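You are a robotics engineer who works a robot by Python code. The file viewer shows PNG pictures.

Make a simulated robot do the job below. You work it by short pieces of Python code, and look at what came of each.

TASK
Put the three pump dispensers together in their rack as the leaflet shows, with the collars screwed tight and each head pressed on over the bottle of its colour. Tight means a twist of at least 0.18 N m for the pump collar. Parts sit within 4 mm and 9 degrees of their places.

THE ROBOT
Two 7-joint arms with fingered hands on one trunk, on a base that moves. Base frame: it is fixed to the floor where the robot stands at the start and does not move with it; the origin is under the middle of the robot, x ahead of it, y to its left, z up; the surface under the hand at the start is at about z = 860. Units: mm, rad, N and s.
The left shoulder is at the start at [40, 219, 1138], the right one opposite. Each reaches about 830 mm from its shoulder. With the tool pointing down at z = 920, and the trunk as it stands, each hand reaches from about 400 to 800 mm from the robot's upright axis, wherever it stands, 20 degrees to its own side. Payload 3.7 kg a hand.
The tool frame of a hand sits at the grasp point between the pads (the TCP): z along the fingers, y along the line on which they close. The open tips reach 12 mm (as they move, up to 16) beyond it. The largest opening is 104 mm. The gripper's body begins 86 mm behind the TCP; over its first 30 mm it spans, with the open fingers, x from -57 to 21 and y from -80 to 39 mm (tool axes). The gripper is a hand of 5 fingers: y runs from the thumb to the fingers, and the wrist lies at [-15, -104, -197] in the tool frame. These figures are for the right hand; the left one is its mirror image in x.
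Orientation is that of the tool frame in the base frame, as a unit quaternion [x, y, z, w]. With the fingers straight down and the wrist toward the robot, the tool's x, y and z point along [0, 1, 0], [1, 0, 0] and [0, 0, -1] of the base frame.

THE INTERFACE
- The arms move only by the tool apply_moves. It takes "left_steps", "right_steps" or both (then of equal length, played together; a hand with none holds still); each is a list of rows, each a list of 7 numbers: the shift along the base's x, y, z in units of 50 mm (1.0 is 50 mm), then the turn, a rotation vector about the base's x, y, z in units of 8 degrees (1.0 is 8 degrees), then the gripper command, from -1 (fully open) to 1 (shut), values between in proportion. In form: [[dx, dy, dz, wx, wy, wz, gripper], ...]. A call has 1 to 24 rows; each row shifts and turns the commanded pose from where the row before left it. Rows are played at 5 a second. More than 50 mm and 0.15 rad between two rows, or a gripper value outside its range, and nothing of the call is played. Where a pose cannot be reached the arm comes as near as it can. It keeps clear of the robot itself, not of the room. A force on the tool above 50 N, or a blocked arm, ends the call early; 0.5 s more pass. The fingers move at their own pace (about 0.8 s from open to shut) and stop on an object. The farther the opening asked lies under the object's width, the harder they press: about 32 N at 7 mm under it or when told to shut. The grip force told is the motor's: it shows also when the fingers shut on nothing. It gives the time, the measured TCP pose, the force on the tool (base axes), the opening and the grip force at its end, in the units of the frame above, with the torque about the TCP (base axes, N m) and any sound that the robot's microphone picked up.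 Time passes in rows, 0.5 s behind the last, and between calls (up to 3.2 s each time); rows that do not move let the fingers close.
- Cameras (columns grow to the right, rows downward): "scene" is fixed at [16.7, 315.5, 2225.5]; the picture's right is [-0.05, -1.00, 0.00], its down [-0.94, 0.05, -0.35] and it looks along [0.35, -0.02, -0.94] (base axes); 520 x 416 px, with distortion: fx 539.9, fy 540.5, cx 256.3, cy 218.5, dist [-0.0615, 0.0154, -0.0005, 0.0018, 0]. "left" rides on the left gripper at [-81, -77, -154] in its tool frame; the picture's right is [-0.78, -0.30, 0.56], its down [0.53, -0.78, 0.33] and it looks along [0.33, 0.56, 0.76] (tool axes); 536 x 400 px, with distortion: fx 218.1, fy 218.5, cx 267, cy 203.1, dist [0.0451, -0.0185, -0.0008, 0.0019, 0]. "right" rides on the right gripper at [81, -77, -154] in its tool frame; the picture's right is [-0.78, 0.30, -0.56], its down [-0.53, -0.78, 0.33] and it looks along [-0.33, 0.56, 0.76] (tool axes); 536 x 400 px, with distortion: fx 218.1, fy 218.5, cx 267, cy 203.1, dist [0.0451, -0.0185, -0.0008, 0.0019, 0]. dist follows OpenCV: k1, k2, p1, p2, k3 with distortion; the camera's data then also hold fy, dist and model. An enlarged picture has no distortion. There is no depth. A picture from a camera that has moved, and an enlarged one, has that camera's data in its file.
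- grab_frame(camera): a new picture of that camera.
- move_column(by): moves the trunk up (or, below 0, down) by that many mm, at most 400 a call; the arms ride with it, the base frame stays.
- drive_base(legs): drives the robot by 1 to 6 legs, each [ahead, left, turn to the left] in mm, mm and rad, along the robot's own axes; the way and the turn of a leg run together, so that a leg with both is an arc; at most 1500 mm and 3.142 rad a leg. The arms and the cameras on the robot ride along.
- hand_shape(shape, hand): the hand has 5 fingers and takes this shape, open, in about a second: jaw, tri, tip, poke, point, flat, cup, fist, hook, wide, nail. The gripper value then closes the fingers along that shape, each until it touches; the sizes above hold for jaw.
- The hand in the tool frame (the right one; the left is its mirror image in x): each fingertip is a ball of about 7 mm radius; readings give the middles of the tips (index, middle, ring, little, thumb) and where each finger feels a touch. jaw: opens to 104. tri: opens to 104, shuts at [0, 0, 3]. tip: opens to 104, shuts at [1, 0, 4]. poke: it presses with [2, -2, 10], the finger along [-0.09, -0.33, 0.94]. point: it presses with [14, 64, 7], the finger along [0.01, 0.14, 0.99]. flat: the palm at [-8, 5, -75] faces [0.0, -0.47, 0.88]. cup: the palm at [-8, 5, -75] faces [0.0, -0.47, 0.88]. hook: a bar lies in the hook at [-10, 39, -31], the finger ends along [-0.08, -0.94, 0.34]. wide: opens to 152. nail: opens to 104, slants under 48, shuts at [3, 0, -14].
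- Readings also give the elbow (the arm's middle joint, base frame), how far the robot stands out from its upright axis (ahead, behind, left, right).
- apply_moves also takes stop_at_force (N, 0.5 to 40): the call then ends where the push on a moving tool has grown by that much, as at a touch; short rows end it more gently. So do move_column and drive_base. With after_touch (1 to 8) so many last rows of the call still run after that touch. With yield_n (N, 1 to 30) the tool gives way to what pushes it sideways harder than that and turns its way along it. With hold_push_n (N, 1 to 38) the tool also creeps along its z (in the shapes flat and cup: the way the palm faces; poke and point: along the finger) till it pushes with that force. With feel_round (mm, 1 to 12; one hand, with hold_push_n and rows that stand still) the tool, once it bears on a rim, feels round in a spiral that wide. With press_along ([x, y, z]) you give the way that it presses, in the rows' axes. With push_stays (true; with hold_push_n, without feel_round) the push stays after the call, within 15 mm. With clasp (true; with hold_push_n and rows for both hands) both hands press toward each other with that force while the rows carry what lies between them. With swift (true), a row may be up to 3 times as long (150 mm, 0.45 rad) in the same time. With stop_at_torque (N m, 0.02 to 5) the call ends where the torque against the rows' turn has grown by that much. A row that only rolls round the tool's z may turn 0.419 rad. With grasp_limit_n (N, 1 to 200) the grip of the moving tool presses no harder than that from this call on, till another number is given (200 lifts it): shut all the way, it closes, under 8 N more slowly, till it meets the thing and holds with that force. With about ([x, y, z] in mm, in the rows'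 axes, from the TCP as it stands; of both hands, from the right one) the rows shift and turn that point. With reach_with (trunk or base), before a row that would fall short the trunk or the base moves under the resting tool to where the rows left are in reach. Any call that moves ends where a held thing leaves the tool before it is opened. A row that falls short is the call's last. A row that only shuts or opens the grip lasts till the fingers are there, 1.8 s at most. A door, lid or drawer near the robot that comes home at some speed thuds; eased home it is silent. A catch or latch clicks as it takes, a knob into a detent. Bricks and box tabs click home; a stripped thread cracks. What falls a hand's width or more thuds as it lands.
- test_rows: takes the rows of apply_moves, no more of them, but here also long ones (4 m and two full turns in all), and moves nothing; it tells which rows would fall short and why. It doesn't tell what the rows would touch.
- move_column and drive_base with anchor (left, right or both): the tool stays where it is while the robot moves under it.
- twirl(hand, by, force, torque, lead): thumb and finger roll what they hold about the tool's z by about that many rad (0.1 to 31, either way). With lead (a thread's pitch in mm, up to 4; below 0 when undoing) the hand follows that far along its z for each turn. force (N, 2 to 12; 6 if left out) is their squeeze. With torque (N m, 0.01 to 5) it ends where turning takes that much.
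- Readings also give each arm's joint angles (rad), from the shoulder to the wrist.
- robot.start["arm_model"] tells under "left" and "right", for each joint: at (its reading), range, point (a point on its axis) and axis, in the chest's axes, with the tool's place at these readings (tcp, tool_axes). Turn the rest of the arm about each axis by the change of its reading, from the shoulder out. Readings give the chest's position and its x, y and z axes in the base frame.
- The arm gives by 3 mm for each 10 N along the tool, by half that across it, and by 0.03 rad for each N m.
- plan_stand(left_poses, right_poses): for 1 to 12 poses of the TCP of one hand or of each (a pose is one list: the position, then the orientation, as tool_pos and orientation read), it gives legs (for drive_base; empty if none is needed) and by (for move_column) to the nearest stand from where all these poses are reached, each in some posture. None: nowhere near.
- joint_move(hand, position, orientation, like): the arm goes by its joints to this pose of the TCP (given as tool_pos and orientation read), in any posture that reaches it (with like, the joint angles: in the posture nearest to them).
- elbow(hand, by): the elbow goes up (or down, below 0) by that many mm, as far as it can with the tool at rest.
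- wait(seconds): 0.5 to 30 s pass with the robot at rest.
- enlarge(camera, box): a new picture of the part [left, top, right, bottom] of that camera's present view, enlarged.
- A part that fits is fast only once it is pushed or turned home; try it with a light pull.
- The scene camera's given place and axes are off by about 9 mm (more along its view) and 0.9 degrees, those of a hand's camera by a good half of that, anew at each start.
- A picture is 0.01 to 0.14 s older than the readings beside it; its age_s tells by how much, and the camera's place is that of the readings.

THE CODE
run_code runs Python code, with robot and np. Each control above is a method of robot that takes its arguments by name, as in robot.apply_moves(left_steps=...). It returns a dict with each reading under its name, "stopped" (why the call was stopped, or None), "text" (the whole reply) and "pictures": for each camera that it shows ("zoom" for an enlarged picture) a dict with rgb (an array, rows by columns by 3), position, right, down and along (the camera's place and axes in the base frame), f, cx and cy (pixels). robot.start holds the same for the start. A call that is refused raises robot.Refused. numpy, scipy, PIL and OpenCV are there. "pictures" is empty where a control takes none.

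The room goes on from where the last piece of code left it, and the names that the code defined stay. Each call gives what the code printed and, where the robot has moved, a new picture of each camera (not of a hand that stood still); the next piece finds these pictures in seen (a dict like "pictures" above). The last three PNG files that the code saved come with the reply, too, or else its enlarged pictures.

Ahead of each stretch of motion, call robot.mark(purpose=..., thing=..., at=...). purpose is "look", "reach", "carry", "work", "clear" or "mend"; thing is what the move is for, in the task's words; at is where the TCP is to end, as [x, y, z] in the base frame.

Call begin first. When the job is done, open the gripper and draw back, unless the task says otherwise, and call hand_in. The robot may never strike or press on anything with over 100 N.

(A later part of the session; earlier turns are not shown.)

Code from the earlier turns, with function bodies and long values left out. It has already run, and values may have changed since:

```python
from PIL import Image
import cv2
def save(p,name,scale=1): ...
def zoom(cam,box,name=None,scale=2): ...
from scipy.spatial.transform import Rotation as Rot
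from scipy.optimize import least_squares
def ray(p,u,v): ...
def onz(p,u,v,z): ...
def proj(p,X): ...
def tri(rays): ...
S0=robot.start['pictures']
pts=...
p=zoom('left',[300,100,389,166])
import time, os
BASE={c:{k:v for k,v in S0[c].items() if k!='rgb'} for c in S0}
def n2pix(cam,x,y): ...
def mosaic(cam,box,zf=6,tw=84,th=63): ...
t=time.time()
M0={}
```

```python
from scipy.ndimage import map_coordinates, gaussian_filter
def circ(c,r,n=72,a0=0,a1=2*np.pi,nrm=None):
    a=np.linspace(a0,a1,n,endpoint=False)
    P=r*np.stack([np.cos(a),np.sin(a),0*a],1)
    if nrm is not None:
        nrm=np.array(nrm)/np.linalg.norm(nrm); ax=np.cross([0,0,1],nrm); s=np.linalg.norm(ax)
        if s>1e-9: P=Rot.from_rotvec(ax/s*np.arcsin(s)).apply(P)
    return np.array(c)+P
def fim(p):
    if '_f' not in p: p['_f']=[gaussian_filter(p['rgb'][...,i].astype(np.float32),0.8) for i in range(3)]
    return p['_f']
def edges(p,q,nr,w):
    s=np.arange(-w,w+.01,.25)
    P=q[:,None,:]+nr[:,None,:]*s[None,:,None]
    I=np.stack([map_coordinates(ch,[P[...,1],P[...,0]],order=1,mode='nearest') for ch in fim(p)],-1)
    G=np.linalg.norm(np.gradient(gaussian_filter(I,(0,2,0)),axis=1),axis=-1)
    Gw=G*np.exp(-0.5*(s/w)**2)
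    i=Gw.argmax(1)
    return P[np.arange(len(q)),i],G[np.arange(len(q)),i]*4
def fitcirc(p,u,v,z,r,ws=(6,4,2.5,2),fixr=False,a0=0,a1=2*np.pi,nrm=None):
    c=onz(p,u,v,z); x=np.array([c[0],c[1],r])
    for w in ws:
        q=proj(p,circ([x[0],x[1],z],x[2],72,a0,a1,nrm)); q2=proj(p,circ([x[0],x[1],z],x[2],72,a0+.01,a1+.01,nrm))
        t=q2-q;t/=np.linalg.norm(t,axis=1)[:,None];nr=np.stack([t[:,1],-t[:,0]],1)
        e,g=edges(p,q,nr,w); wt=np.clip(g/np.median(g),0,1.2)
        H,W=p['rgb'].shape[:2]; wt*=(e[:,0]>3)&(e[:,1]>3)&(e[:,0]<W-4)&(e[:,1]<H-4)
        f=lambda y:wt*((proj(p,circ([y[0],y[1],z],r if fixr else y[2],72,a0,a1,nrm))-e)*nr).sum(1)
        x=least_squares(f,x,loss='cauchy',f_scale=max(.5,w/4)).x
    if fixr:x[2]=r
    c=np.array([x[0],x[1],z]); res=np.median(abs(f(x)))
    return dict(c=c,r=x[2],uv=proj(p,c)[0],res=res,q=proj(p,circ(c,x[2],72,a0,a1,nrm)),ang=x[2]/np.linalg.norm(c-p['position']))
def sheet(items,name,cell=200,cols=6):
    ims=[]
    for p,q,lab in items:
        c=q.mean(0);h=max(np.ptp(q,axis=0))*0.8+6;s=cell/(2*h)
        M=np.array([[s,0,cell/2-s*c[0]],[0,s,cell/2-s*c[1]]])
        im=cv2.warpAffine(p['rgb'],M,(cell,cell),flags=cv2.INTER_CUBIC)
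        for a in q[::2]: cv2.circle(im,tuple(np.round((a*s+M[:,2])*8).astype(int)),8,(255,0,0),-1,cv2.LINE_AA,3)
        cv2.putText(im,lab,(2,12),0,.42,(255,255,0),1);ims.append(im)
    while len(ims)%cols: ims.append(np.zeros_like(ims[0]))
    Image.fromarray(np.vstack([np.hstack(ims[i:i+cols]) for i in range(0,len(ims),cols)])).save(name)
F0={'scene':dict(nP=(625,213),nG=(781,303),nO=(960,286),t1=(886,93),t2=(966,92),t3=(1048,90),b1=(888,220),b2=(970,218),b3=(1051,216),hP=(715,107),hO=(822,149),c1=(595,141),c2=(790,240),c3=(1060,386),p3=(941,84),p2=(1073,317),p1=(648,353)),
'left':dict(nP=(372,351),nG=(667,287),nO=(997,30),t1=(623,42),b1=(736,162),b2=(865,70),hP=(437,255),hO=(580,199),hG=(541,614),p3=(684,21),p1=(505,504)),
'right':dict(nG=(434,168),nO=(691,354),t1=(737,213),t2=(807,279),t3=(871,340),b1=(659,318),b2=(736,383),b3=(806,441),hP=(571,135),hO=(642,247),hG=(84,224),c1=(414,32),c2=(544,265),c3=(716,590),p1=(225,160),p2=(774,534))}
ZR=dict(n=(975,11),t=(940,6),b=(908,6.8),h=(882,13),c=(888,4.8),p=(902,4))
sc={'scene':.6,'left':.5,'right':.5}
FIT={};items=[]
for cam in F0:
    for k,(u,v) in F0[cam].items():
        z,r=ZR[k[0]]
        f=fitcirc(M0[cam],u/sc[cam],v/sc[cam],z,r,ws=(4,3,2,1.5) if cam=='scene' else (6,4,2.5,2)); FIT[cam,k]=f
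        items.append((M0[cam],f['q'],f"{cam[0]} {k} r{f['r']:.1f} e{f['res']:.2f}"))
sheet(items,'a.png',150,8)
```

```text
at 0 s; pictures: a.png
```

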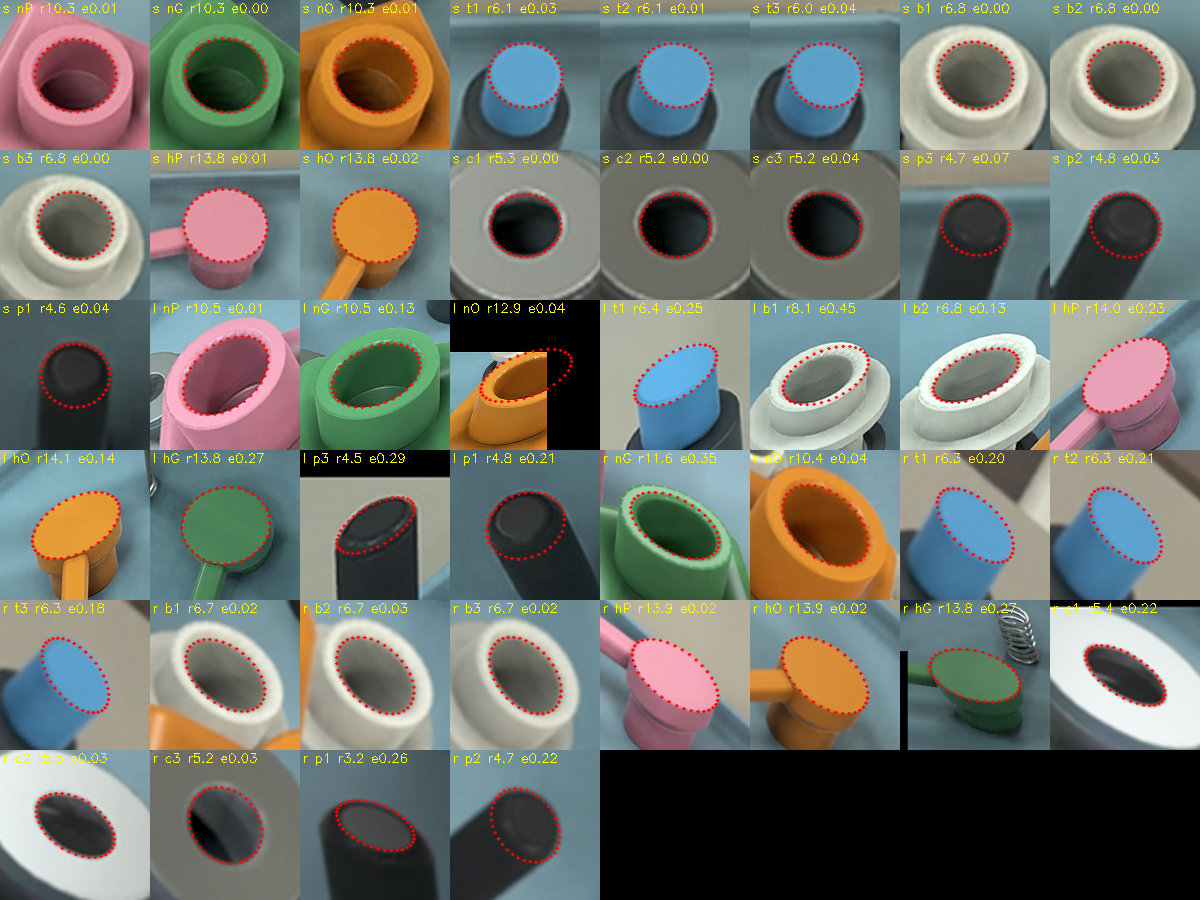

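```python
def edges(p,q,nr,w):
    s=np.arange(-w-1,w+1.01,.25)
    P=q[:,None,:]+nr[:,None,:]*s[None,:,None]
    I=np.stack([map_coordinates(ch,[P[...,1],P[...,0]],order=1,mode='nearest') for ch in fim(p)],-1)
    G=np.linalg.norm(np.gradient(gaussian_filter(I,(0,2.5,0),mode='nearest'),axis=1),axis=-1)
    Gw=G*np.exp(-0.5*(s/(1.5*w))**2); Gw[:,:4]=0;Gw[:,-4:]=0
    i=Gw.argmax(1).clip(4,len(s)-5); k=np.arange(len(q))
    for _ in range(2): i=(i+np.where(G[k,i+1]>G[k,i],1,np.where(G[k,i-1]>G[k,i],-1,0))).clip(2,len(s)-3)
    a,b,c=G[k,i-1],G[k,i],G[k,i+1]; den=a-2*b+c
    d=np.where(den<-1e-9,0.5*(a-c)/np.minimum(den,-1e-9),0).clip(-1,1)
    return q+nr*(s[i]+d*.25)[:,None],b*4
ZR=dict(n=(975,10.4),t=(940,6.2),b=(908,6.8),h=(882,13.9),c=(888,5.25),p=(902,4.6))
F0['left']['b1']=(735,163);F0['right']['nG']=(435,169);F0['left'].pop('nO')
FIT={};items=[]
for cam in F0:
    for k,(u,v) in F0[cam].items():
        z,r=ZR[k[0]]
        f=fitcirc(M0[cam],u/sc[cam],v/sc[cam],z,r,ws=(3,2,1.5) if cam=='scene' else (4,3,2),fixr=True); 
        f=fitcirc(M0[cam],*f['uv'],z,r,ws=(1.5,1.5)); FIT[cam,k]=f
        items.append((M0[cam],f['q'],f"{cam[0]} {k} r{f['r']:.1f} e{f['res']:.2f}"))
sheet(items,'a.png',150,8)
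def crop(p,box,name,s=2,step=50):
    x0,y0,x1,y1=[int(b) for b in box]
    M=np.array([[s,0,-s*x0],[0,s,-s*y0]],float)
    im=cv2.warpAffine(p['rgb'],M,(int((x1-x0)*s),int((y1-y0)*s)),flags=cv2.INTER_CUBIC)
    for x in range(-(-x0//step)*step,x1,step):
        cv2.line(im,(int((x-x0)*s),0),(int((x-x0)*s),8),(255,255,0),1);cv2.putText(im,str(x),(int((x-x0)*s)+2,18),0,.4,(255,255,0),1)
    for y in range(-(-y0//step)*step,y1,step):
        cv2.line(im,(0,int((y-y0)*s)),(8,int((y-y0)*s)),(255,255,0),1);cv2.putText(im,str(y),(10,int((y-y0)*s)+4),0,.4,(255,255,0),1)
    Image.fromarray(im).save(name)
crop(M0['scene'],[100,800,900,1200],'b.png',1.5)
crop(M0['left'],[100,1650,1200,2250],'c.png',1)
```

```text
at 0 s; pictures: a.png, b.png, c.png
```

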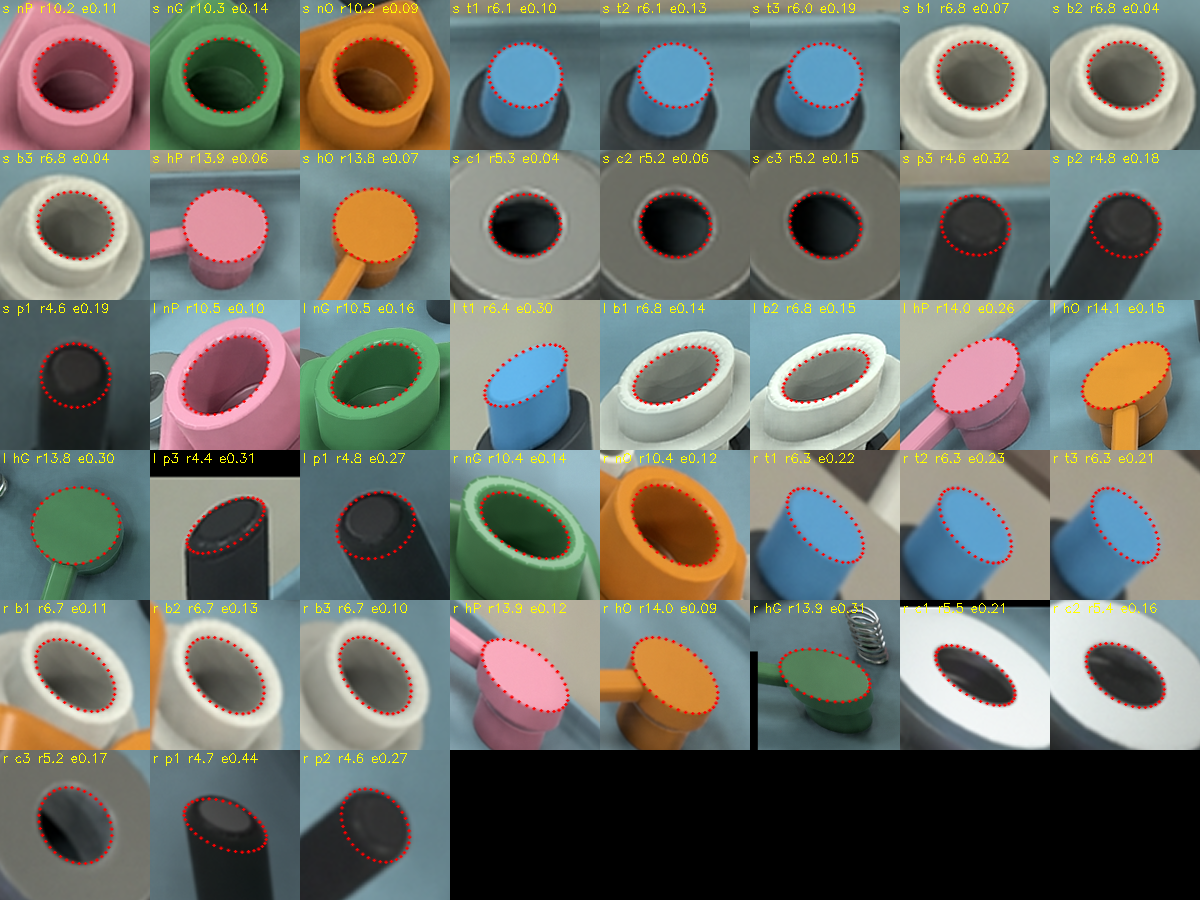

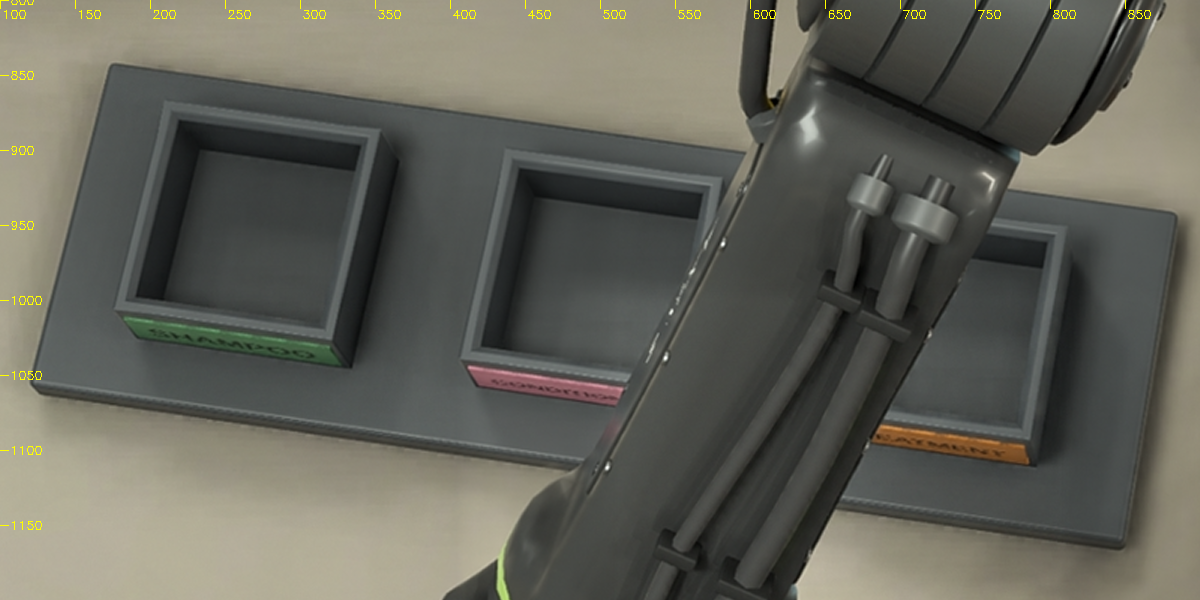

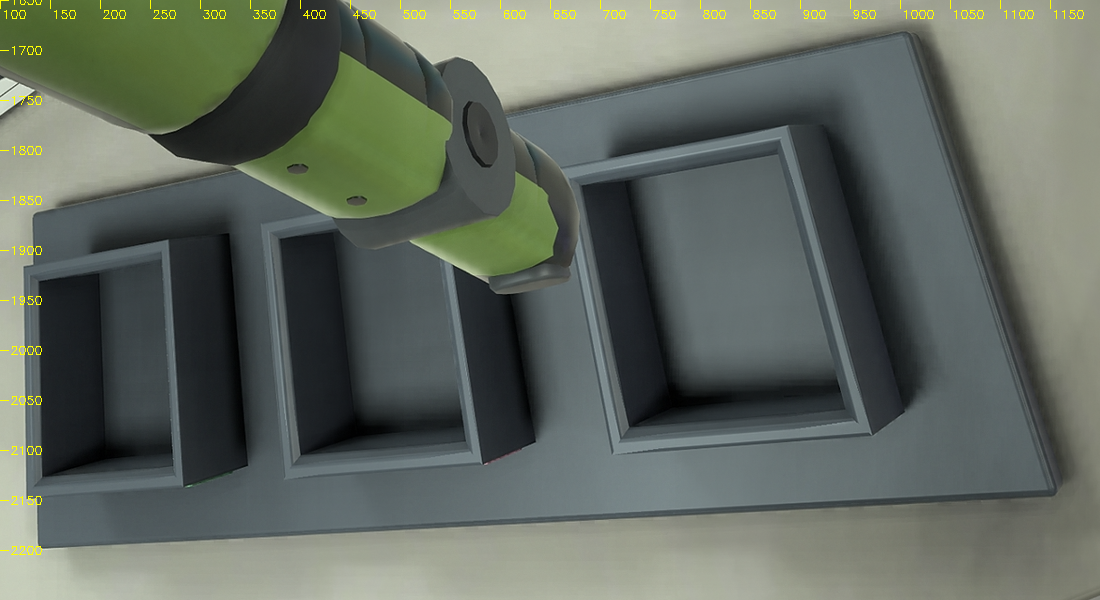

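```python
def camR(p):
    R=np.stack([p['right'],p['down'],p['along']],1); U,_,Vt=np.linalg.svd(R); return U@Vt
VIEWS={};OBS=[]
def addview(name,cam,p): VIEWS[name]=dict(cam=cam,o=np.array(p['position'],float),R=camR(p))
def addobs(view,p,feat,u,v,sig=0.5):
    OBS.append((view,feat,(u-p['cx'])/p['f'],(v-p['cy'])/p['f'],sig/p['f']))
for cam in M0: addview(cam+'0',cam,M0[cam])
for (cam,k),f in FIT.items(): addobs(cam+'0',M0[cam],k,*f['uv'],0.4 if k[0]!='p' else 1.5)
for k,(u,v) in dict(RG_fl=(163,101),RG_fr=(381,129),RG_nr=(333,343),RG_nl=(115,309),RP_fl=(505,149),RP_fr=(722,178),RP_nl=(461,361),RO_fr=(1068,226),RO_nr=(1030,438),RB_fl=(110,63),RB_fr=(1177,212),RB_nr=(1125,541),RB_nl=(31,383)).items():
    addobs('scene0',M0['scene'],k,100+u/1.5,800+v/1.5,1.2 if k[1]!='B' else 2)
for k,(u,v) in dict(RG_fl=(24,267),RG_fr=(167,240),RG_nr=(184,487),RG_nl=(27,493),RP_fl=(262,224),RP_nr=(483,464),RP_nl=(286,478),RO_fr=(789,125),RO_nr=(872,435),RO_nl=(612,452),RB_fl=(33,212),RB_fr=(909,31),RB_nr=(1055,490),RB_nl=(39,547)).items():
    addobs('left0',M0['left'],k,100+u,1650+v,1.5 if k[1]!='B' else 3)
def rackpt(k,rk):
    cx,cy,yaw,pitch,w,zt,L,D,zb=rk
    a=np.array([np.cos(yaw),np.sin(yaw),0]);l=np.array([-np.sin(yaw),np.cos(yaw),0])
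    sa=1 if k[3]=='f' else -1; sl=1 if k[4]=='l' else -1
    if k[1]=='B': return np.array([cx,cy,zb])+sa*D/2*a+sl*L/2*l
    return np.array([cx,cy,zt])+dict(G=1,P=0,O=-1)[k[1]]*pitch*l+w/2*(sa*a+sl*l)
CAL={c:np.zeros(6) for c in M0};PT={};RK=np.array([415,515,-.2,100,66,890,320,100,868.]);ZC={k:v[0] for k,v in ZR.items()}
EXTRA=[]
def BA(verbose=True,vs=(0.3,0.001)):
    global RK,VD
    feats=sorted({o[1] for o in OBS if o[1][0]!='R'});cl=sorted({f[0] for f in feats});vn=list(VIEWS);cams=list(CAL)
    for f in feats:
        if f not in PT:
            o=[o for o in OBS if o[1]==f][0];V=VIEWS[o[0]];d=V['R']@[o[2],o[3],1];PT[f]=V['o']+d*(ZC[f[0]]-V['o'][2])/d[2]
    x0=np.concatenate([CAL[c] for c in cams]+[RK,[ZC[c] for c in cl]]+[PT[f][:2] for f in feats]+[np.zeros(6*len(vn))])
    def unpack(x):
        cal={c:x[6*i:6*i+6] for i,c in enumerate(cams)};rk=x[18:27];zc=dict(zip(cl,x[27:27+len(cl)]));i0=27+len(cl)
        pt={f:np.array([x[i0+2*i],x[i0+2*i+1],zc[f[0]]]) for i,f in enumerate(feats)};i0+=2*len(feats)
        return cal,rk,zc,pt,{v:x[i0+6*i:i0+6*i+6] for i,v in enumerate(vn)}
    def res(x):
        cal,rk,zc,pt,vd=unpack(x);r=[];C={}
        for v in vn:
            V=VIEWS[v];c=cal[V['cam']]+(vd[v] if V['cam']!='scene' else 0)
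            C[v]=(V['o']+V['R']@c[:3],V['R']@Rot.from_rotvec(c[3:]).as_matrix())
        for v,f,a,b,s in OBS:
            X=rackpt(f,rk) if f[0]=='R' else pt[f];o,R=C[v];Y=(X-o)@R
            r+=[(Y[0]/Y[2]-a)/s,(Y[1]/Y[2]-b)/s]
        r=np.array(r); r=np.sign(r)*np.sqrt(2*4*(np.sqrt(1+r*r/4)-1))
        pr=[]
        for c in cams:
            k=1 if c=='scene' else .55; pr+=list(cal[c]/(k*np.array([5,5,9,.009,.009,.009])))
        for v in vn: pr+=list(vd[v]/(np.array([vs[0]]*3+[vs[1]]*3)*VIEWS[v].get('loose',1)))
        for e in EXTRA: pr+=list(e(cal,rk,zc,pt))
        return np.concatenate([r,pr])
    s=least_squares(res,x0,x_scale='jac');cal,rk,zc,pt,VD=unpack(s.x)
    CAL.update(cal);PT.update(pt);RK=rk;ZC.update(zc)
    if verbose:
        sd=np.sqrt(np.diag(np.linalg.pinv(s.jac.T@s.jac)))
        for i,c in enumerate(cams):print(c,cal[c][:3],np.degrees(cal[c][3:]),'sd',sd[6*i:6*i+3],np.degrees(sd[6*i+3:6*i+6]))
        print('rack',rk,np.degrees(rk[2]),sd[18:21]);print({k:round(v,1) for k,v in zc.items()},sd[27:27+len(cl)])
        print({k:v[:2].round(1).tolist() for k,v in pt.items()})
        r=s.fun[:2*len(OBS)].reshape(-1,2);print('rms',np.sqrt((r**2).mean()),[(o[0],o[1],q.round(1).tolist()) for o,q in zip(OBS,r) if abs(q).max()>2.5])
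        print({v:np.r_[d[:3],np.degrees(d[3:])].round(2).tolist() for v,d in VD.items() if VIEWS[v]['cam']!='scene'})
BA()
def cor(p,cam=None,view=None):
    cam=cam or p['cam'];c=CAL[cam]+(VD[view] if view else 0);R=camR(p);R2=R@Rot.from_rotvec(c[3:]).as_matrix()
    q=dict(p);q.update(position=np.array(p['position'])+R@c[:3],right=R2[:,0],down=R2[:,1],along=R2[:,2]);return q
```

```text
scene [ 3.18 -6.05 -6.57] [0.43 0.24 0.15] sd [2.96 3.08 7.89] [0.13 0.12 0.18]
left [ 1.65 -0.69 -1.78] [-0.17  0.09  0.04] sd [2.04 1.96 3.27] [0.13 0.11 0.16]
right [-3.11 -0.29 -2.92] [ 0.1   0.08 -0.04] sd [2.04 2.08 3.31] [0.12 0.11 0.15]
rack [430.13 506.86  -0.2  100.86  63.74 894.18 321.66  99.28 863.21] -11.332641482170022 [2.85 3.47 0.  ]
{'b': np.float64(906.7), 'c': np.float64(882.5), 'h': np.float64(880.4), 'n': np.float64(980.2), 'p': np.float64(899.9), 't': np.float64(943.5)} [4.66 4.84 4.85 4.18 4.74 4.43]
{'b1': [693.7, 54.1], 'b2': [692.2, -8.4], 'b3': [690.7, -71.0], 'c1': [788.9, 274.3], 'c2': [692.9, 127.8], 'c3': [559.9, -64.9], 'hG': [538.8, 261.1], 'hO': [773.0, 95.0], 'hP': [816.4, 177.2], 'nG': [595.1, 151.3], 'nO': [602.7, 24.0], 'nP': [671.3, 257.5], 'p1': [596.3, 243.5], 'p2': [609.2, -77.8], 'p3': [816.3, -2.8], 't1': [784.5, 51.9], 't2': [783.0, -10.6], 't3': [781.5, -73.2]}
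rms 0.4796738757236324 [('left0', 'RG_nl', [0.4, 2.7])]
{'left0': [0.02, -0.01, -0.01, -0.01, 0.0, 0.0], 'right0': [-0.04, -0.0, -0.01, 0.0, 0.0, -0.0]}
at 0 s; pictures: none, as the robot has not moved
```

```python
C0={c:cor(M0[c]) for c in M0}
crop(C0['scene'],[940,290,1700,700],'a.png',1.6)
crop(C0['left'],[620,480,1560,1060],'b.png',1.3)
crop(C0['right'],[640,240,1500,1080],'c.png',1.2)
```

```text
at 0 s; pictures: a.png, b.png, c.png
```

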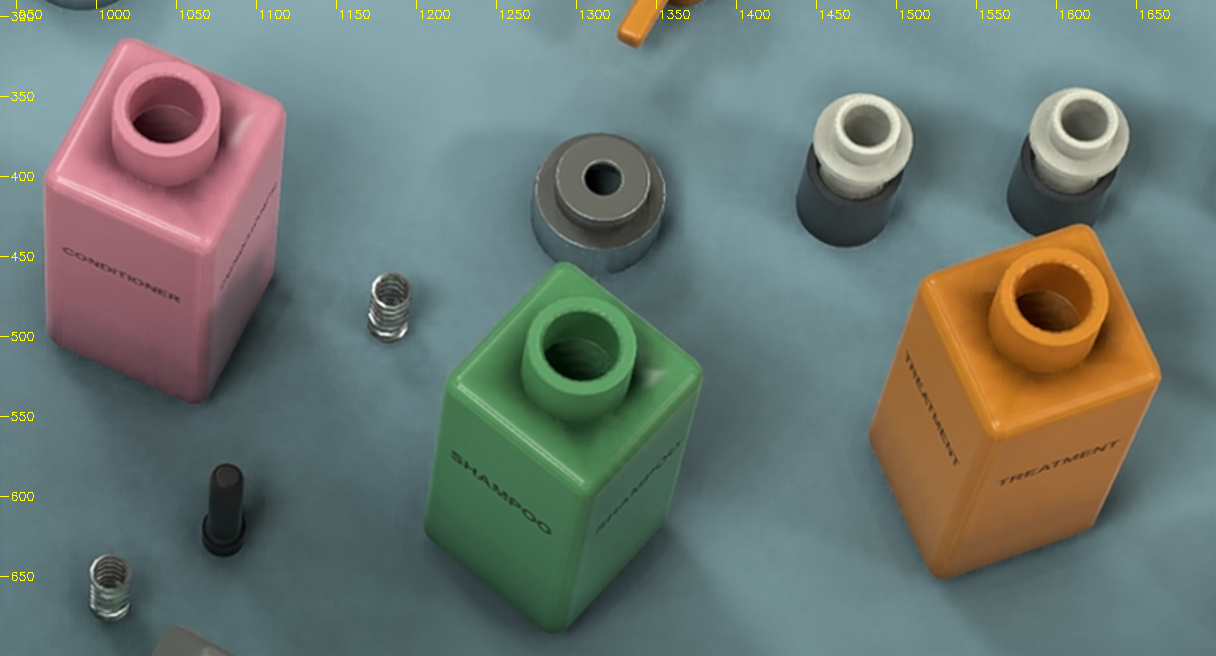

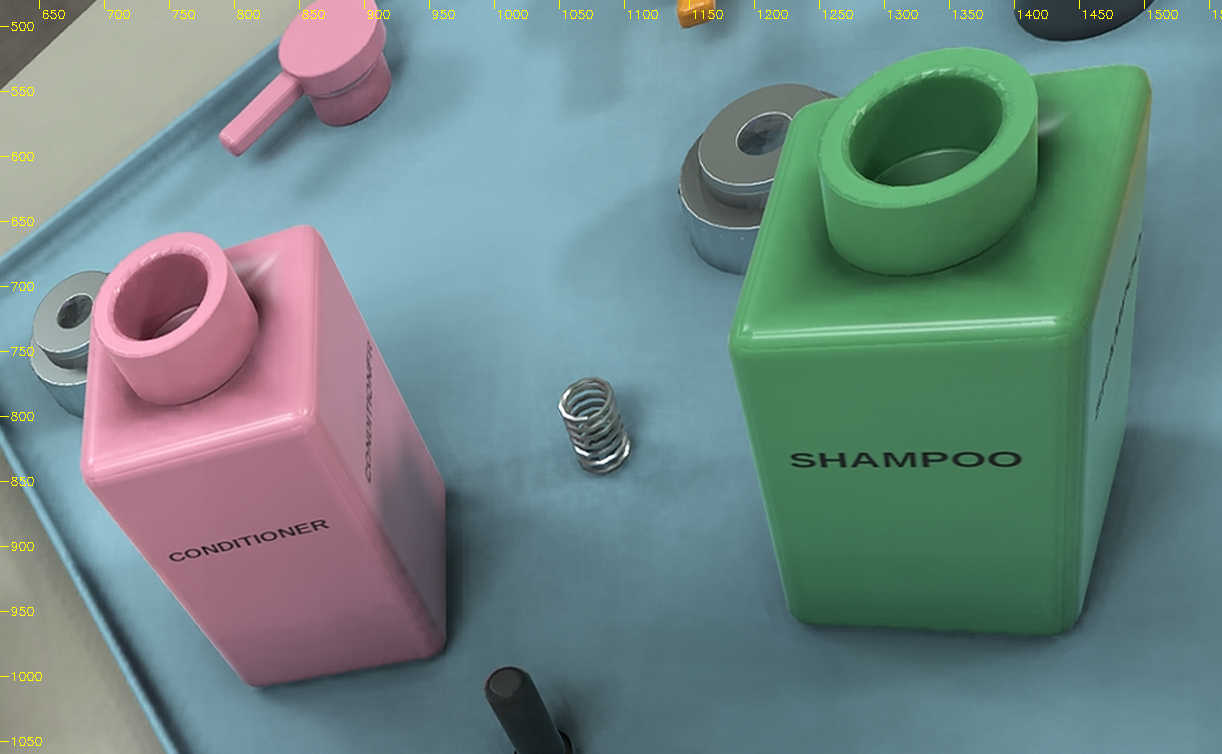

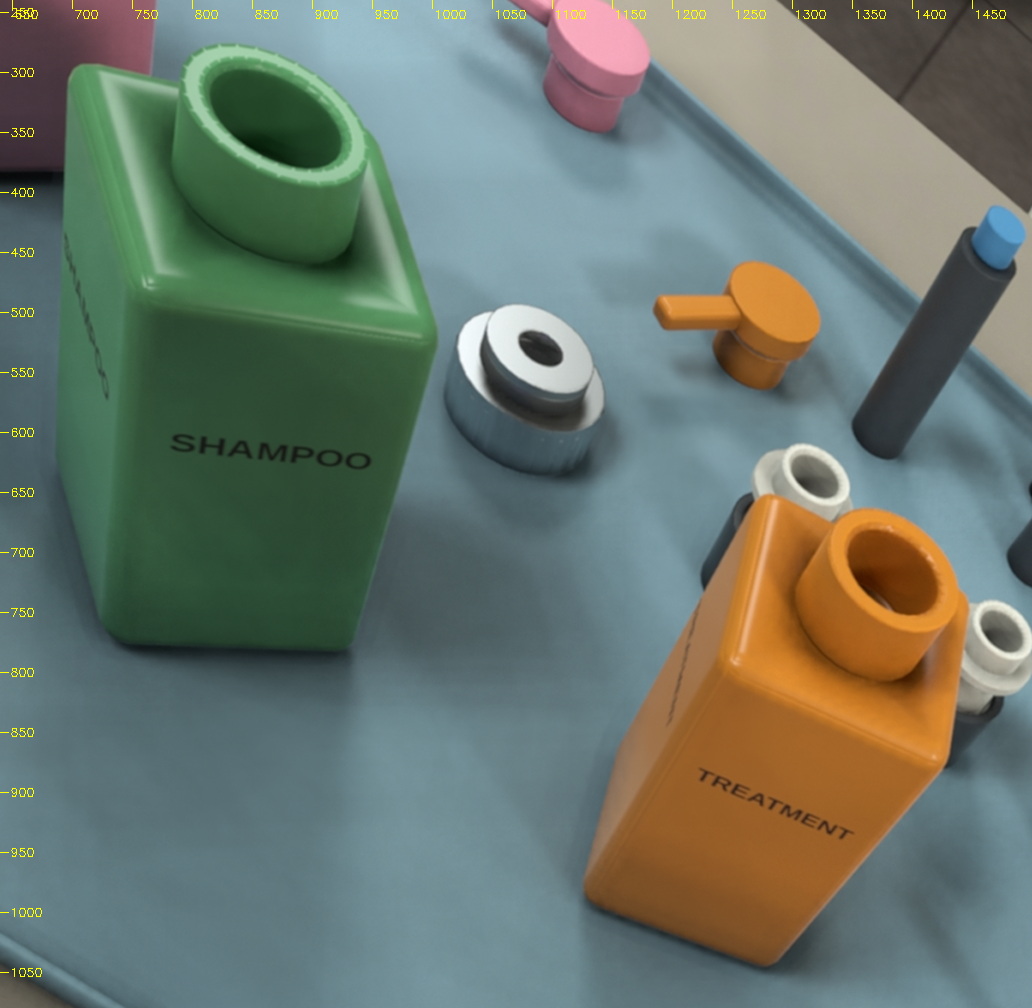

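```python
def hullsamples(q,n=120):
    h=cv2.convexHull(q.astype(np.float32))[:,0,:].astype(float)
    d=np.roll(h,-1,0)-h;L=np.linalg.norm(d,axis=1);cs=np.r_[0,np.cumsum(L)]
    s=(np.arange(n)+.5)/n*cs[-1];i=np.searchsorted(cs,s)-1
    P=h[i]+d[i]*((s-cs[i])/L[i])[:,None];t=d[i]/L[i][:,None];nr=np.stack([t[:,1],-t[:,0]],1)
    if ((P-h.mean(0))*nr).sum()<0:nr=-nr
    return P,nr
def silfit(pics,fn,x0,ws=(8,5,3,2),keep=None,prior=None,n=120):
    x=np.array(x0,float)
    for w in ws:
        D=[]
        for j,p in enumerate(pics):
            P,nr=hullsamples(proj(p,fn(x)),n);e,g=edges(p,P,nr,w);wt=np.clip(g/np.median(g),0,1.2)
            H,W=p['rgb'].shape[:2]; wt*=(e[:,0]>3)&(e[:,1]>3)&(e[:,0]<W-4)&(e[:,1]<H-4)
            if keep: wt*=keep(j,P,nr)
            D.append((p,e,nr,wt))
        def f(y):
            X=fn(y);r=[wt*((nr@proj(p,X).T).max(1)-(nr*e).sum(1)) for p,e,nr,wt in D]
            if prior is not None:r.append((y-np.array(x0))/np.array(prior))
            return np.concatenate(r)
        x=least_squares(f,x,loss='cauchy',f_scale=max(.6,w/4),x_scale='jac').x
    return x,[hullsamples(proj(p,fn(x)),n)[0] for p in pics],np.median(abs(f(x)))
SPH=np.array([[np.cos(a)*np.cos(b),np.sin(a)*np.cos(b),np.sin(b)] for a in np.linspace(0,2*np.pi,16,endpoint=False) for b in np.linspace(-np.pi/2,np.pi/2,9)])
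def rbox(cx,cy,yaw,w,d,z0,z1,r=3):
    C=np.array([[sx*(w/2-r),sy*(d/2-r),z] for sx in(-1,1) for sy in(-1,1) for z in(z0+r,z1-r)])
    P=(C[:,None]+r*SPH[None]).reshape(-1,3)
    return Rot.from_euler('z',yaw).apply(P)+[cx,cy,0]
items=[];BOT={}
for k,yaw,cams in(('G',-42,['scene','left','right']),('P',-28,['scene','left','right']),('O',20,['scene','left','right'])):
    c=PT['n'+k];pics=[C0[c_] for c_ in cams]
    x,qs,e=silfit(pics,lambda y:rbox(c[0]+y[5],c[1]+y[6],np.radians(y[0]),y[1],y[2],y[3],y[4]),[yaw,53,53,859,961,0,0],ws=(14,10,6,3,2),prior=[30,10,10,10,10,1,1])
    print(k,x,e);BOT[k]=x
    items+=[(p,q,k) for p,q in zip(pics,qs)]
sheet(items,'a.png',380,3)
```

```text
G [-44.59  51.11  51.39 857.73 962.4   -0.27   0.03] 0.4908850448165085
P [-29.01  51.13  51.62 857.03 962.21   0.16   0.02] 0.16999461681114358
O [ 17.31  51.36  51.47 857.86 962.55  -0.15   0.04] 0.28228664974416534
at 0 s; pictures: a.png
```

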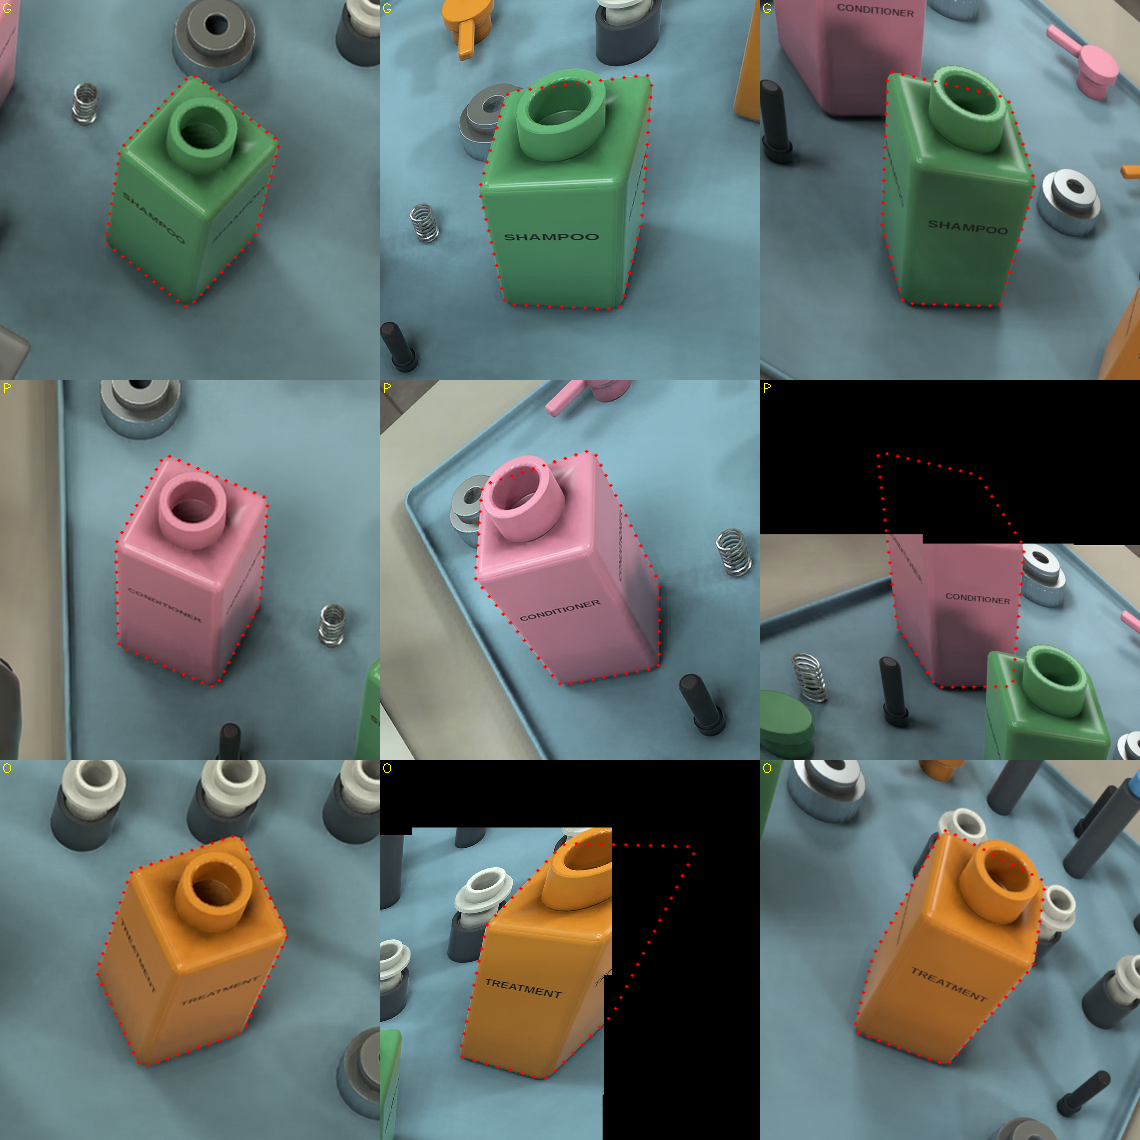

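```python
def vplane(p,xy,z0,z1,hw=22,s=7,lab=''):
    d=np.array([xy[0],xy[1]])-p['position'][:2];d/=np.linalg.norm(d);t=np.array([d[1],-d[0],0])
    a=np.arange(-hw,hw,1/s);z=np.arange(z1,z0,-1/s);A,Z=np.meshgrid(a,z)
    X=np.array([xy[0],xy[1],0])+A[...,None]*t+Z[...,None]*np.array([0,0,1.])
    q=proj(p,X.reshape(-1,3)).reshape(*A.shape,2).astype(np.float32)
    im=cv2.remap(p['rgb'],q[...,0],q[...,1],cv2.INTER_CUBIC);ov=im.copy()
    for zz in range(int(np.ceil(z0/5))*5,int(z1),5):
        y=int(round((z1-zz)*s));cv2.line(ov,(0,y),(im.shape[1],y),(255,255,0),1)
    for aa in range(-int(hw//5)*5,int(hw)+1,5):
        x=int(round((aa+hw)*s));cv2.line(ov,(x,0),(x,im.shape[0]),(255,0,0) if aa==0 else (255,255,0),1)
    im=cv2.addWeighted(im,.72,ov,.28,0)
    for zz in range(int(np.ceil(z0/10))*10,int(z1),10): cv2.putText(im,str(zz),(0,int((z1-zz)*s)+4),0,.38,(255,255,0),1)
    cv2.putText(im,lab,(40,14),0,.5,(255,0,0),1)
    return im
def hs(ims,name):
    H=max(i.shape[0] for i in ims);Image.fromarray(np.hstack([np.pad(i,((0,H-i.shape[0]),(0,4),(0,0))) for i in ims])).save(name)
hs([vplane(C0['left'],PT['b1'],845,955,lab='b1'),vplane(C0['left'],PT['t1'],845,955,lab='t1'),vplane(C0['left'],PT['p3'],845,955,lab='p3'),vplane(C0['right'],PT['c2'],845,955,lab='c2')],'a.png')
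for k,(a,b) in dict(s1=((1009,666),(968,1178)),s2=((1182.5,493),(1086,825))).items():
    print(k,tri([ray(C0['scene'],*a),ray(C0['left'],*b)]))
    PT[k]=tri([ray(C0['scene'],*a),ray(C0['left'],*b)])[0]
PT['s3']=onz(C0['right'],1340,1394,858);print(PT['s3'],onz(C0['scene'],1796,799,858))
hs([vplane(C0['right'],PT['s1'],845,905,lab='s1'),vplane(C0['left'],PT['s2'],845,905,lab='s2'),vplane(C0['right'],PT['hO'],845,905,lab='hO'),vplane(C0['right'],PT['p1'],845,905,lab='p1')],'b.png')
p=zoom('scene',[138,120,168,144],'c.png')
```

```text
s1 (array([570.63, 278.07, 874.97]), [0.5213732782133071, 0.5213732782134757])
s2 (array([658.81, 191.65, 862.22]), [0.14713613751018034, 0.14713613751027405])
[494.74 -73.87 858.  ] [494.33 -74.07 858.  ]
at 0 s; pictures: a.png, b.png, c.png
```

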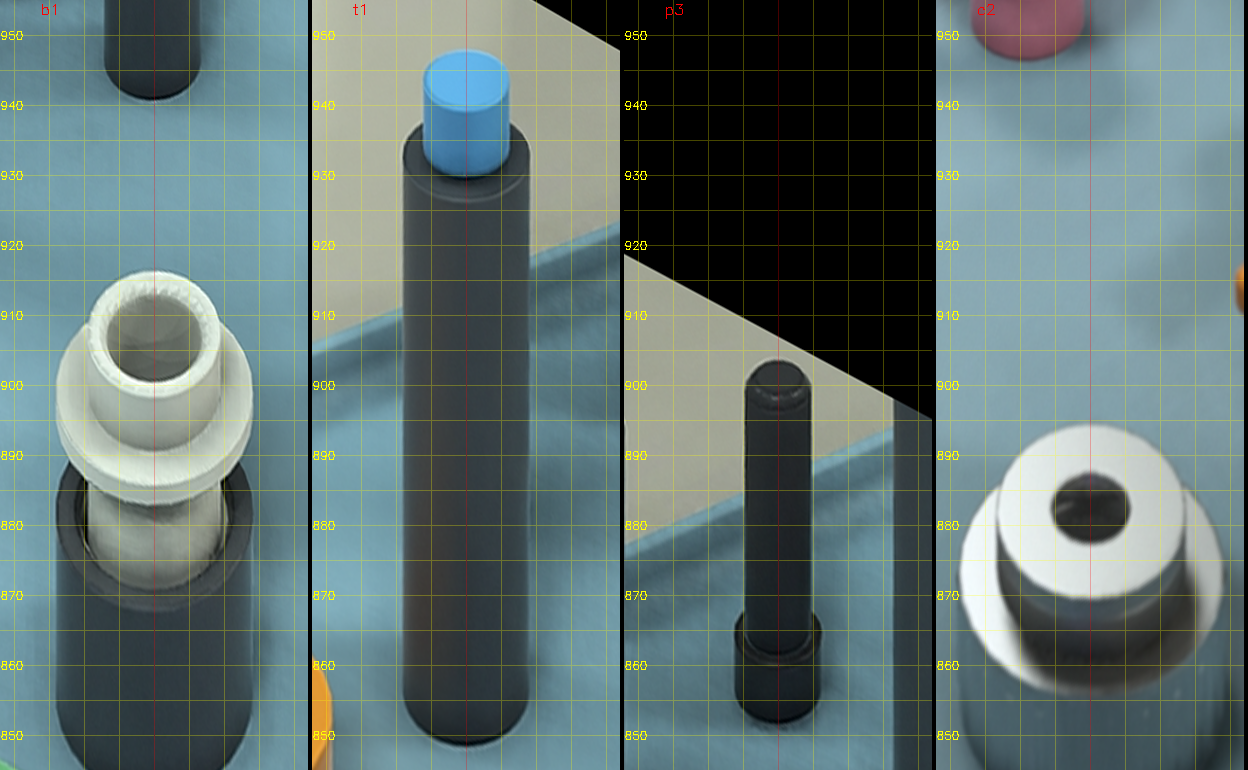

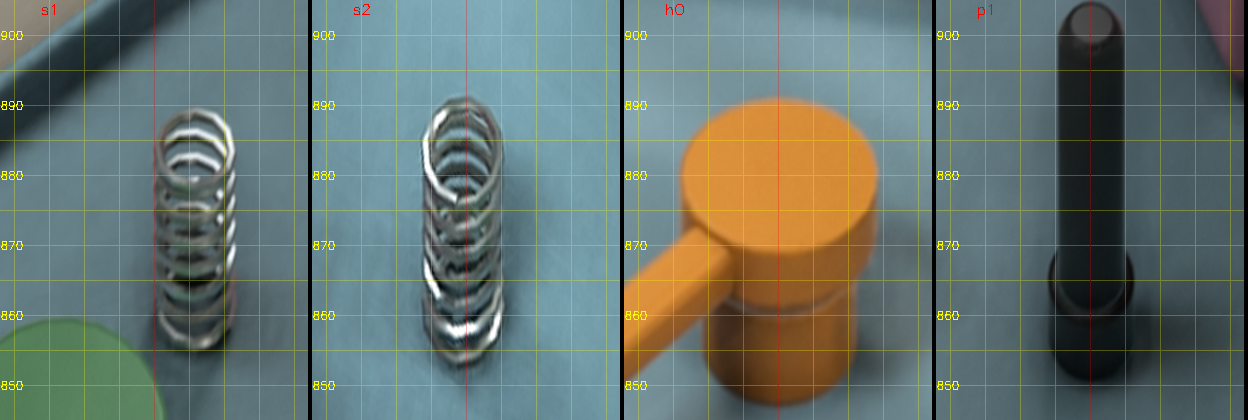

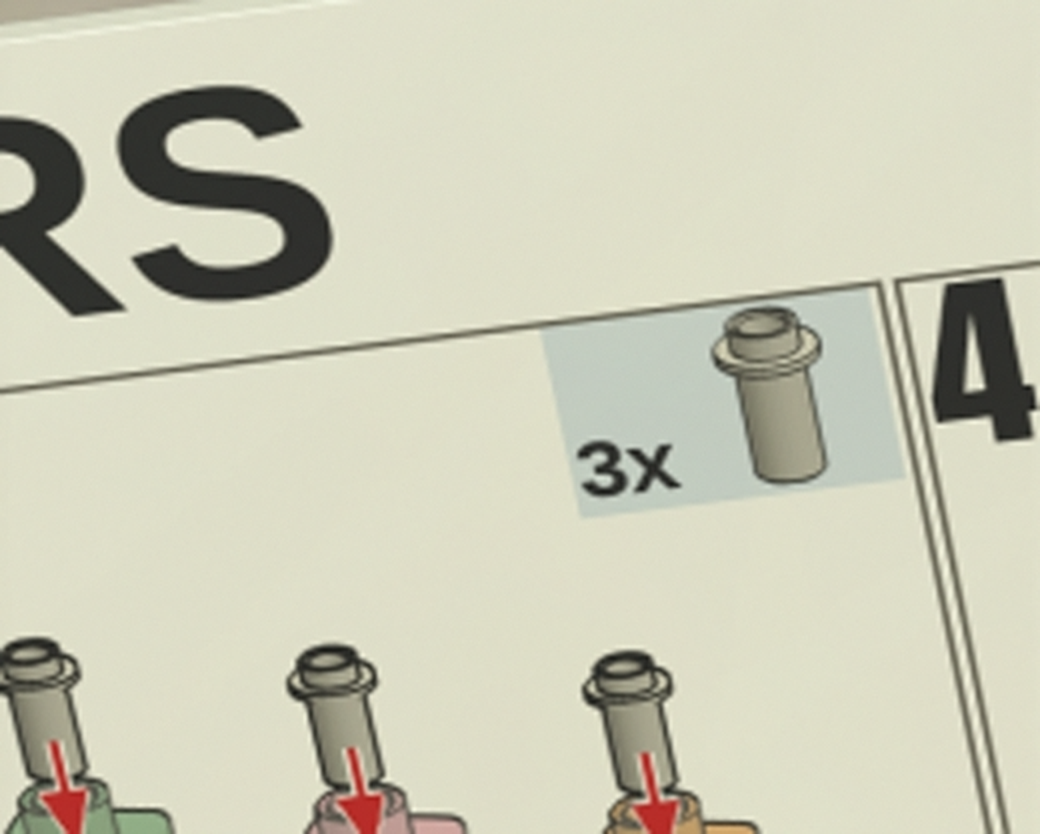

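```python
zoom('scene',[230,200,520,416],'a.png')
sc0=cor(S0['scene'],'scene')
for k,q in dict(tabFL=(38,322),tabFR=(448,271),tabBR=(399,85),leaf1=(70,229),leaf2=(216,212)).items(): print(k,onz(sc0,*q,855))
for k,q in dict(w1=(458,232),w2=(520,165)).items(): print(k,onz(sc0,*q,0))
l0=cor(S0['left'],'left');r0=cor(S0['right'],'right')
print('leaflet top corner',tri([ray(C0['scene'],432/.6,47/.6),ray(C0['left'],22*2,346*2)]))
print('leaflet low corner',onz(C0['left'],355*2,664*2,855))
AM=robot.start['arm_model']
def fk(q,hand='left',full=False):
    m=AM[hand];R=np.eye(3);t=np.zeros(3);pts=[];axs=[]
    for qi,a0,pt,ax in zip(q,m['at'],m['point'],m['axis']):
        pt=np.array(pt);ax=np.array(ax)/np.linalg.norm(ax);pts.append(R@pt+t);axs.append(R@ax)
        Ri=Rot.from_rotvec(ax*(qi-a0)).as_matrix();t=t+R@(pt-Ri@pt);R=R@Ri
    P=R@np.array(m['tcp'])+t;Rt=R@np.array(m['tool_axes']).T
    return (P,Rt,pts,axs) if full else (P,Rt)
def Rdown(psi): return Rot.from_euler('z',psi,degrees=True).as_matrix()@np.array([[0,1,0],[1,0,0],[0,0,-1.]]).T
def ik(P,R,stand=(0,0,0,1137.4),hand='left',q0=None):
    Rz=Rot.from_euler('z',stand[2],degrees=True).as_matrix();Pc=Rz.T@(np.array(P)-[stand[0],stand[1],stand[3]]);Rc=Rz.T@R
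    rg=np.array(AM[hand]['range']);mid=rg.mean(1);hw=(rg[:,1]-rg[:,0])/2
    q=np.array(AM[hand]['at'] if q0 is None else q0)
    def f(q):
        p,r=fk(q,hand);return np.r_[(p-Pc),200*Rot.from_matrix(r@Rc.T).as_rotvec(),2*((q-mid)/hw)**3]
    s=least_squares(f,q.clip(rg[:,0]+.01,rg[:,1]-.01),bounds=(rg[:,0],rg[:,1]),max_nfev=60)
    return s.x,np.linalg.norm(s.fun[:6]),np.minimum(s.x-rg[:,0],rg[:,1]-s.x).min()
def pocket(k):
    l=np.array([-np.sin(RK[2]),np.cos(RK[2])]);return RK[:2]+dict(G=1,P=0,O=-1)[k]*RK[3]*l
print([pocket(k) for k in 'GPO'])
for stand in [(0,0,0,1230),(0,0,-25,1230),(0,0,-35,1230),(0,60,-35,1230)]:
    print(stand)
    for nm,P in dict(t3=(781,-73,945),p3=(816,-3,900),hP=(816,177,880),s3=(495,-74,880),G=(*pocket('G'),1000),O=(*pocket('O'),1000),Ohi=(*pocket('O'),1090)).items():
        out=[]
        for psi in range(-60,151,30):
            q,e,m=ik(P,Rdown(psi),stand);out.append(f"{psi}:{'%.2f'%m if e<1 else ' -- '}")
        print('  ',nm,' '.join(out))
```

```text
tabFL [292.1  857.28 855.  ]
tabFR [ 371.1  -220.87  855.  ]
tabBR [ 958.43 -177.9   855.  ]
leaf1 [543.61 790.14 855.  ]
leaf2 [572.25 388.96 855.  ]
w1 [ 762.92 -628.13    0.  ]
w2 [1075.66 -985.33    0.  ]
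leaflet top corner (array([ 749.38,  396.73, 1080.31]), [10.483518737693036, 10.483518737693215])
leaflet low corner [580.6  372.51 855.  ]
[array([449.95, 605.75]), array([430.13, 506.86]), array([410.31, 407.96])]
(0, 0, 0, 1230)
   t3 -60: --  -30: --  0: --  30: --  60: --  90: --  120: --  150: -- 
   p3 -60: --  -30: --  0: --  30: --  60: --  90: --  120: --  150: -- 
   hP -60: --  -30: --  0: --  30: --  60: --  90: --  120: --  150: -- 
   s3 -60:0.65 -30:0.62 0:0.49 30:0.31 60:0.11 90: --  120: --  150: -- 
   G -60: --  -30:0.67 0:0.97 30:1.00 60:0.72 90:0.34 120:0.19 150:0.12
   O -60:0.75 -30:0.61 0:0.41 30:0.32 60:0.32 90:0.16 120:0.13 150: -- 
   Ohi -60:0.61 -30:0.62 0:0.43 30:0.33 60:0.19 90:0.07 120:0.05 150:0.00
(0, 0, -25, 1230)
   t3 -60: --  -30:0.28 0:0.35 30: --  60: --  90: --  120: --  150: -- 
   p3 -60: --  -30: --  0: --  30: --  60: --  90: --  120: --  150: -- 
   hP -60: --  -30: --  0:0.38 30: --  60: --  90: --  120: --  150: -- 
   s3 -60:0.65 -30:0.56 0:0.44 30:0.31 60:0.25 90:0.00 120: --  150: -- 
   G -60:0.32 -30:0.49 0:0.35 30:0.34 60:0.40 90:0.51 120:0.56 150:0.49
   O -60:0.35 -30:0.22 0:0.18 30:0.14 60:0.13 90:0.25 120:0.18 150:0.02
   Ohi -60:0.36 -30:0.24 0:0.19 30:0.15 60:0.14 90:0.27 120:0.29 150:0.10
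(0, 0, -35, 1230)
   t3 -60:0.33 -30:0.80 0:0.84 30:0.51 60: --  90: --  120: --  150: -- 
   p3 -60: --  -30:0.48 0:0.63 30:0.19 60: --  90: --  120: --  150: -- 
   hP -60: --  -30:0.42 0:0.76 30:0.71 60: --  90: --  120: --  150: -- 
   s3 -60:0.51 -30:0.42 0:0.36 30:0.26 60:0.14 90: --  120: --  150:0.25
   G -60:0.20 -30:0.30 0:0.12 30:0.15 60:0.25 90:0.32 120:0.44 150: -- 
   O -60:0.09 -30:0.00 0:0.09 30:0.01 60:0.10 90:0.20 120:0.21 150: -- 
   Ohi -60:0.12 -30:0.02 0:0.00 30:0.00 60:0.08 90:0.17 120:0.20 150: -- 
(0, 60, -35, 1230)
   t3 -60: --  -30:0.58 0:0.56 30: --  60: --  90: --  120: --  150: -- 
   p3 -60: --  -30:0.15 0:0.33 30: --  60: --  90: --  120: --  150: -- 
   hP -60: --  -30:0.52 0:0.77 30:0.65 60: --  90: --  120: --  150: -- 
   s3 -60:0.61 -30:0.56 0:0.40 30:0.30 60:0.19 90: --  120: --  150:0.20
   G -60:0.37 -30:0.17 0:0.06 30:0.15 60:0.18 90:0.30 120:0.40 150: -- 
   O -60:0.09 -30:0.00 0:0.00 30: --  60: --  90:0.10 120:0.03 150:0.00
   Ohi -60:0.12 -30:0.02 0:0.00 30: --  60: --  90:0.12 120:0.20 150: --
at 0 s; pictures: a.png
```

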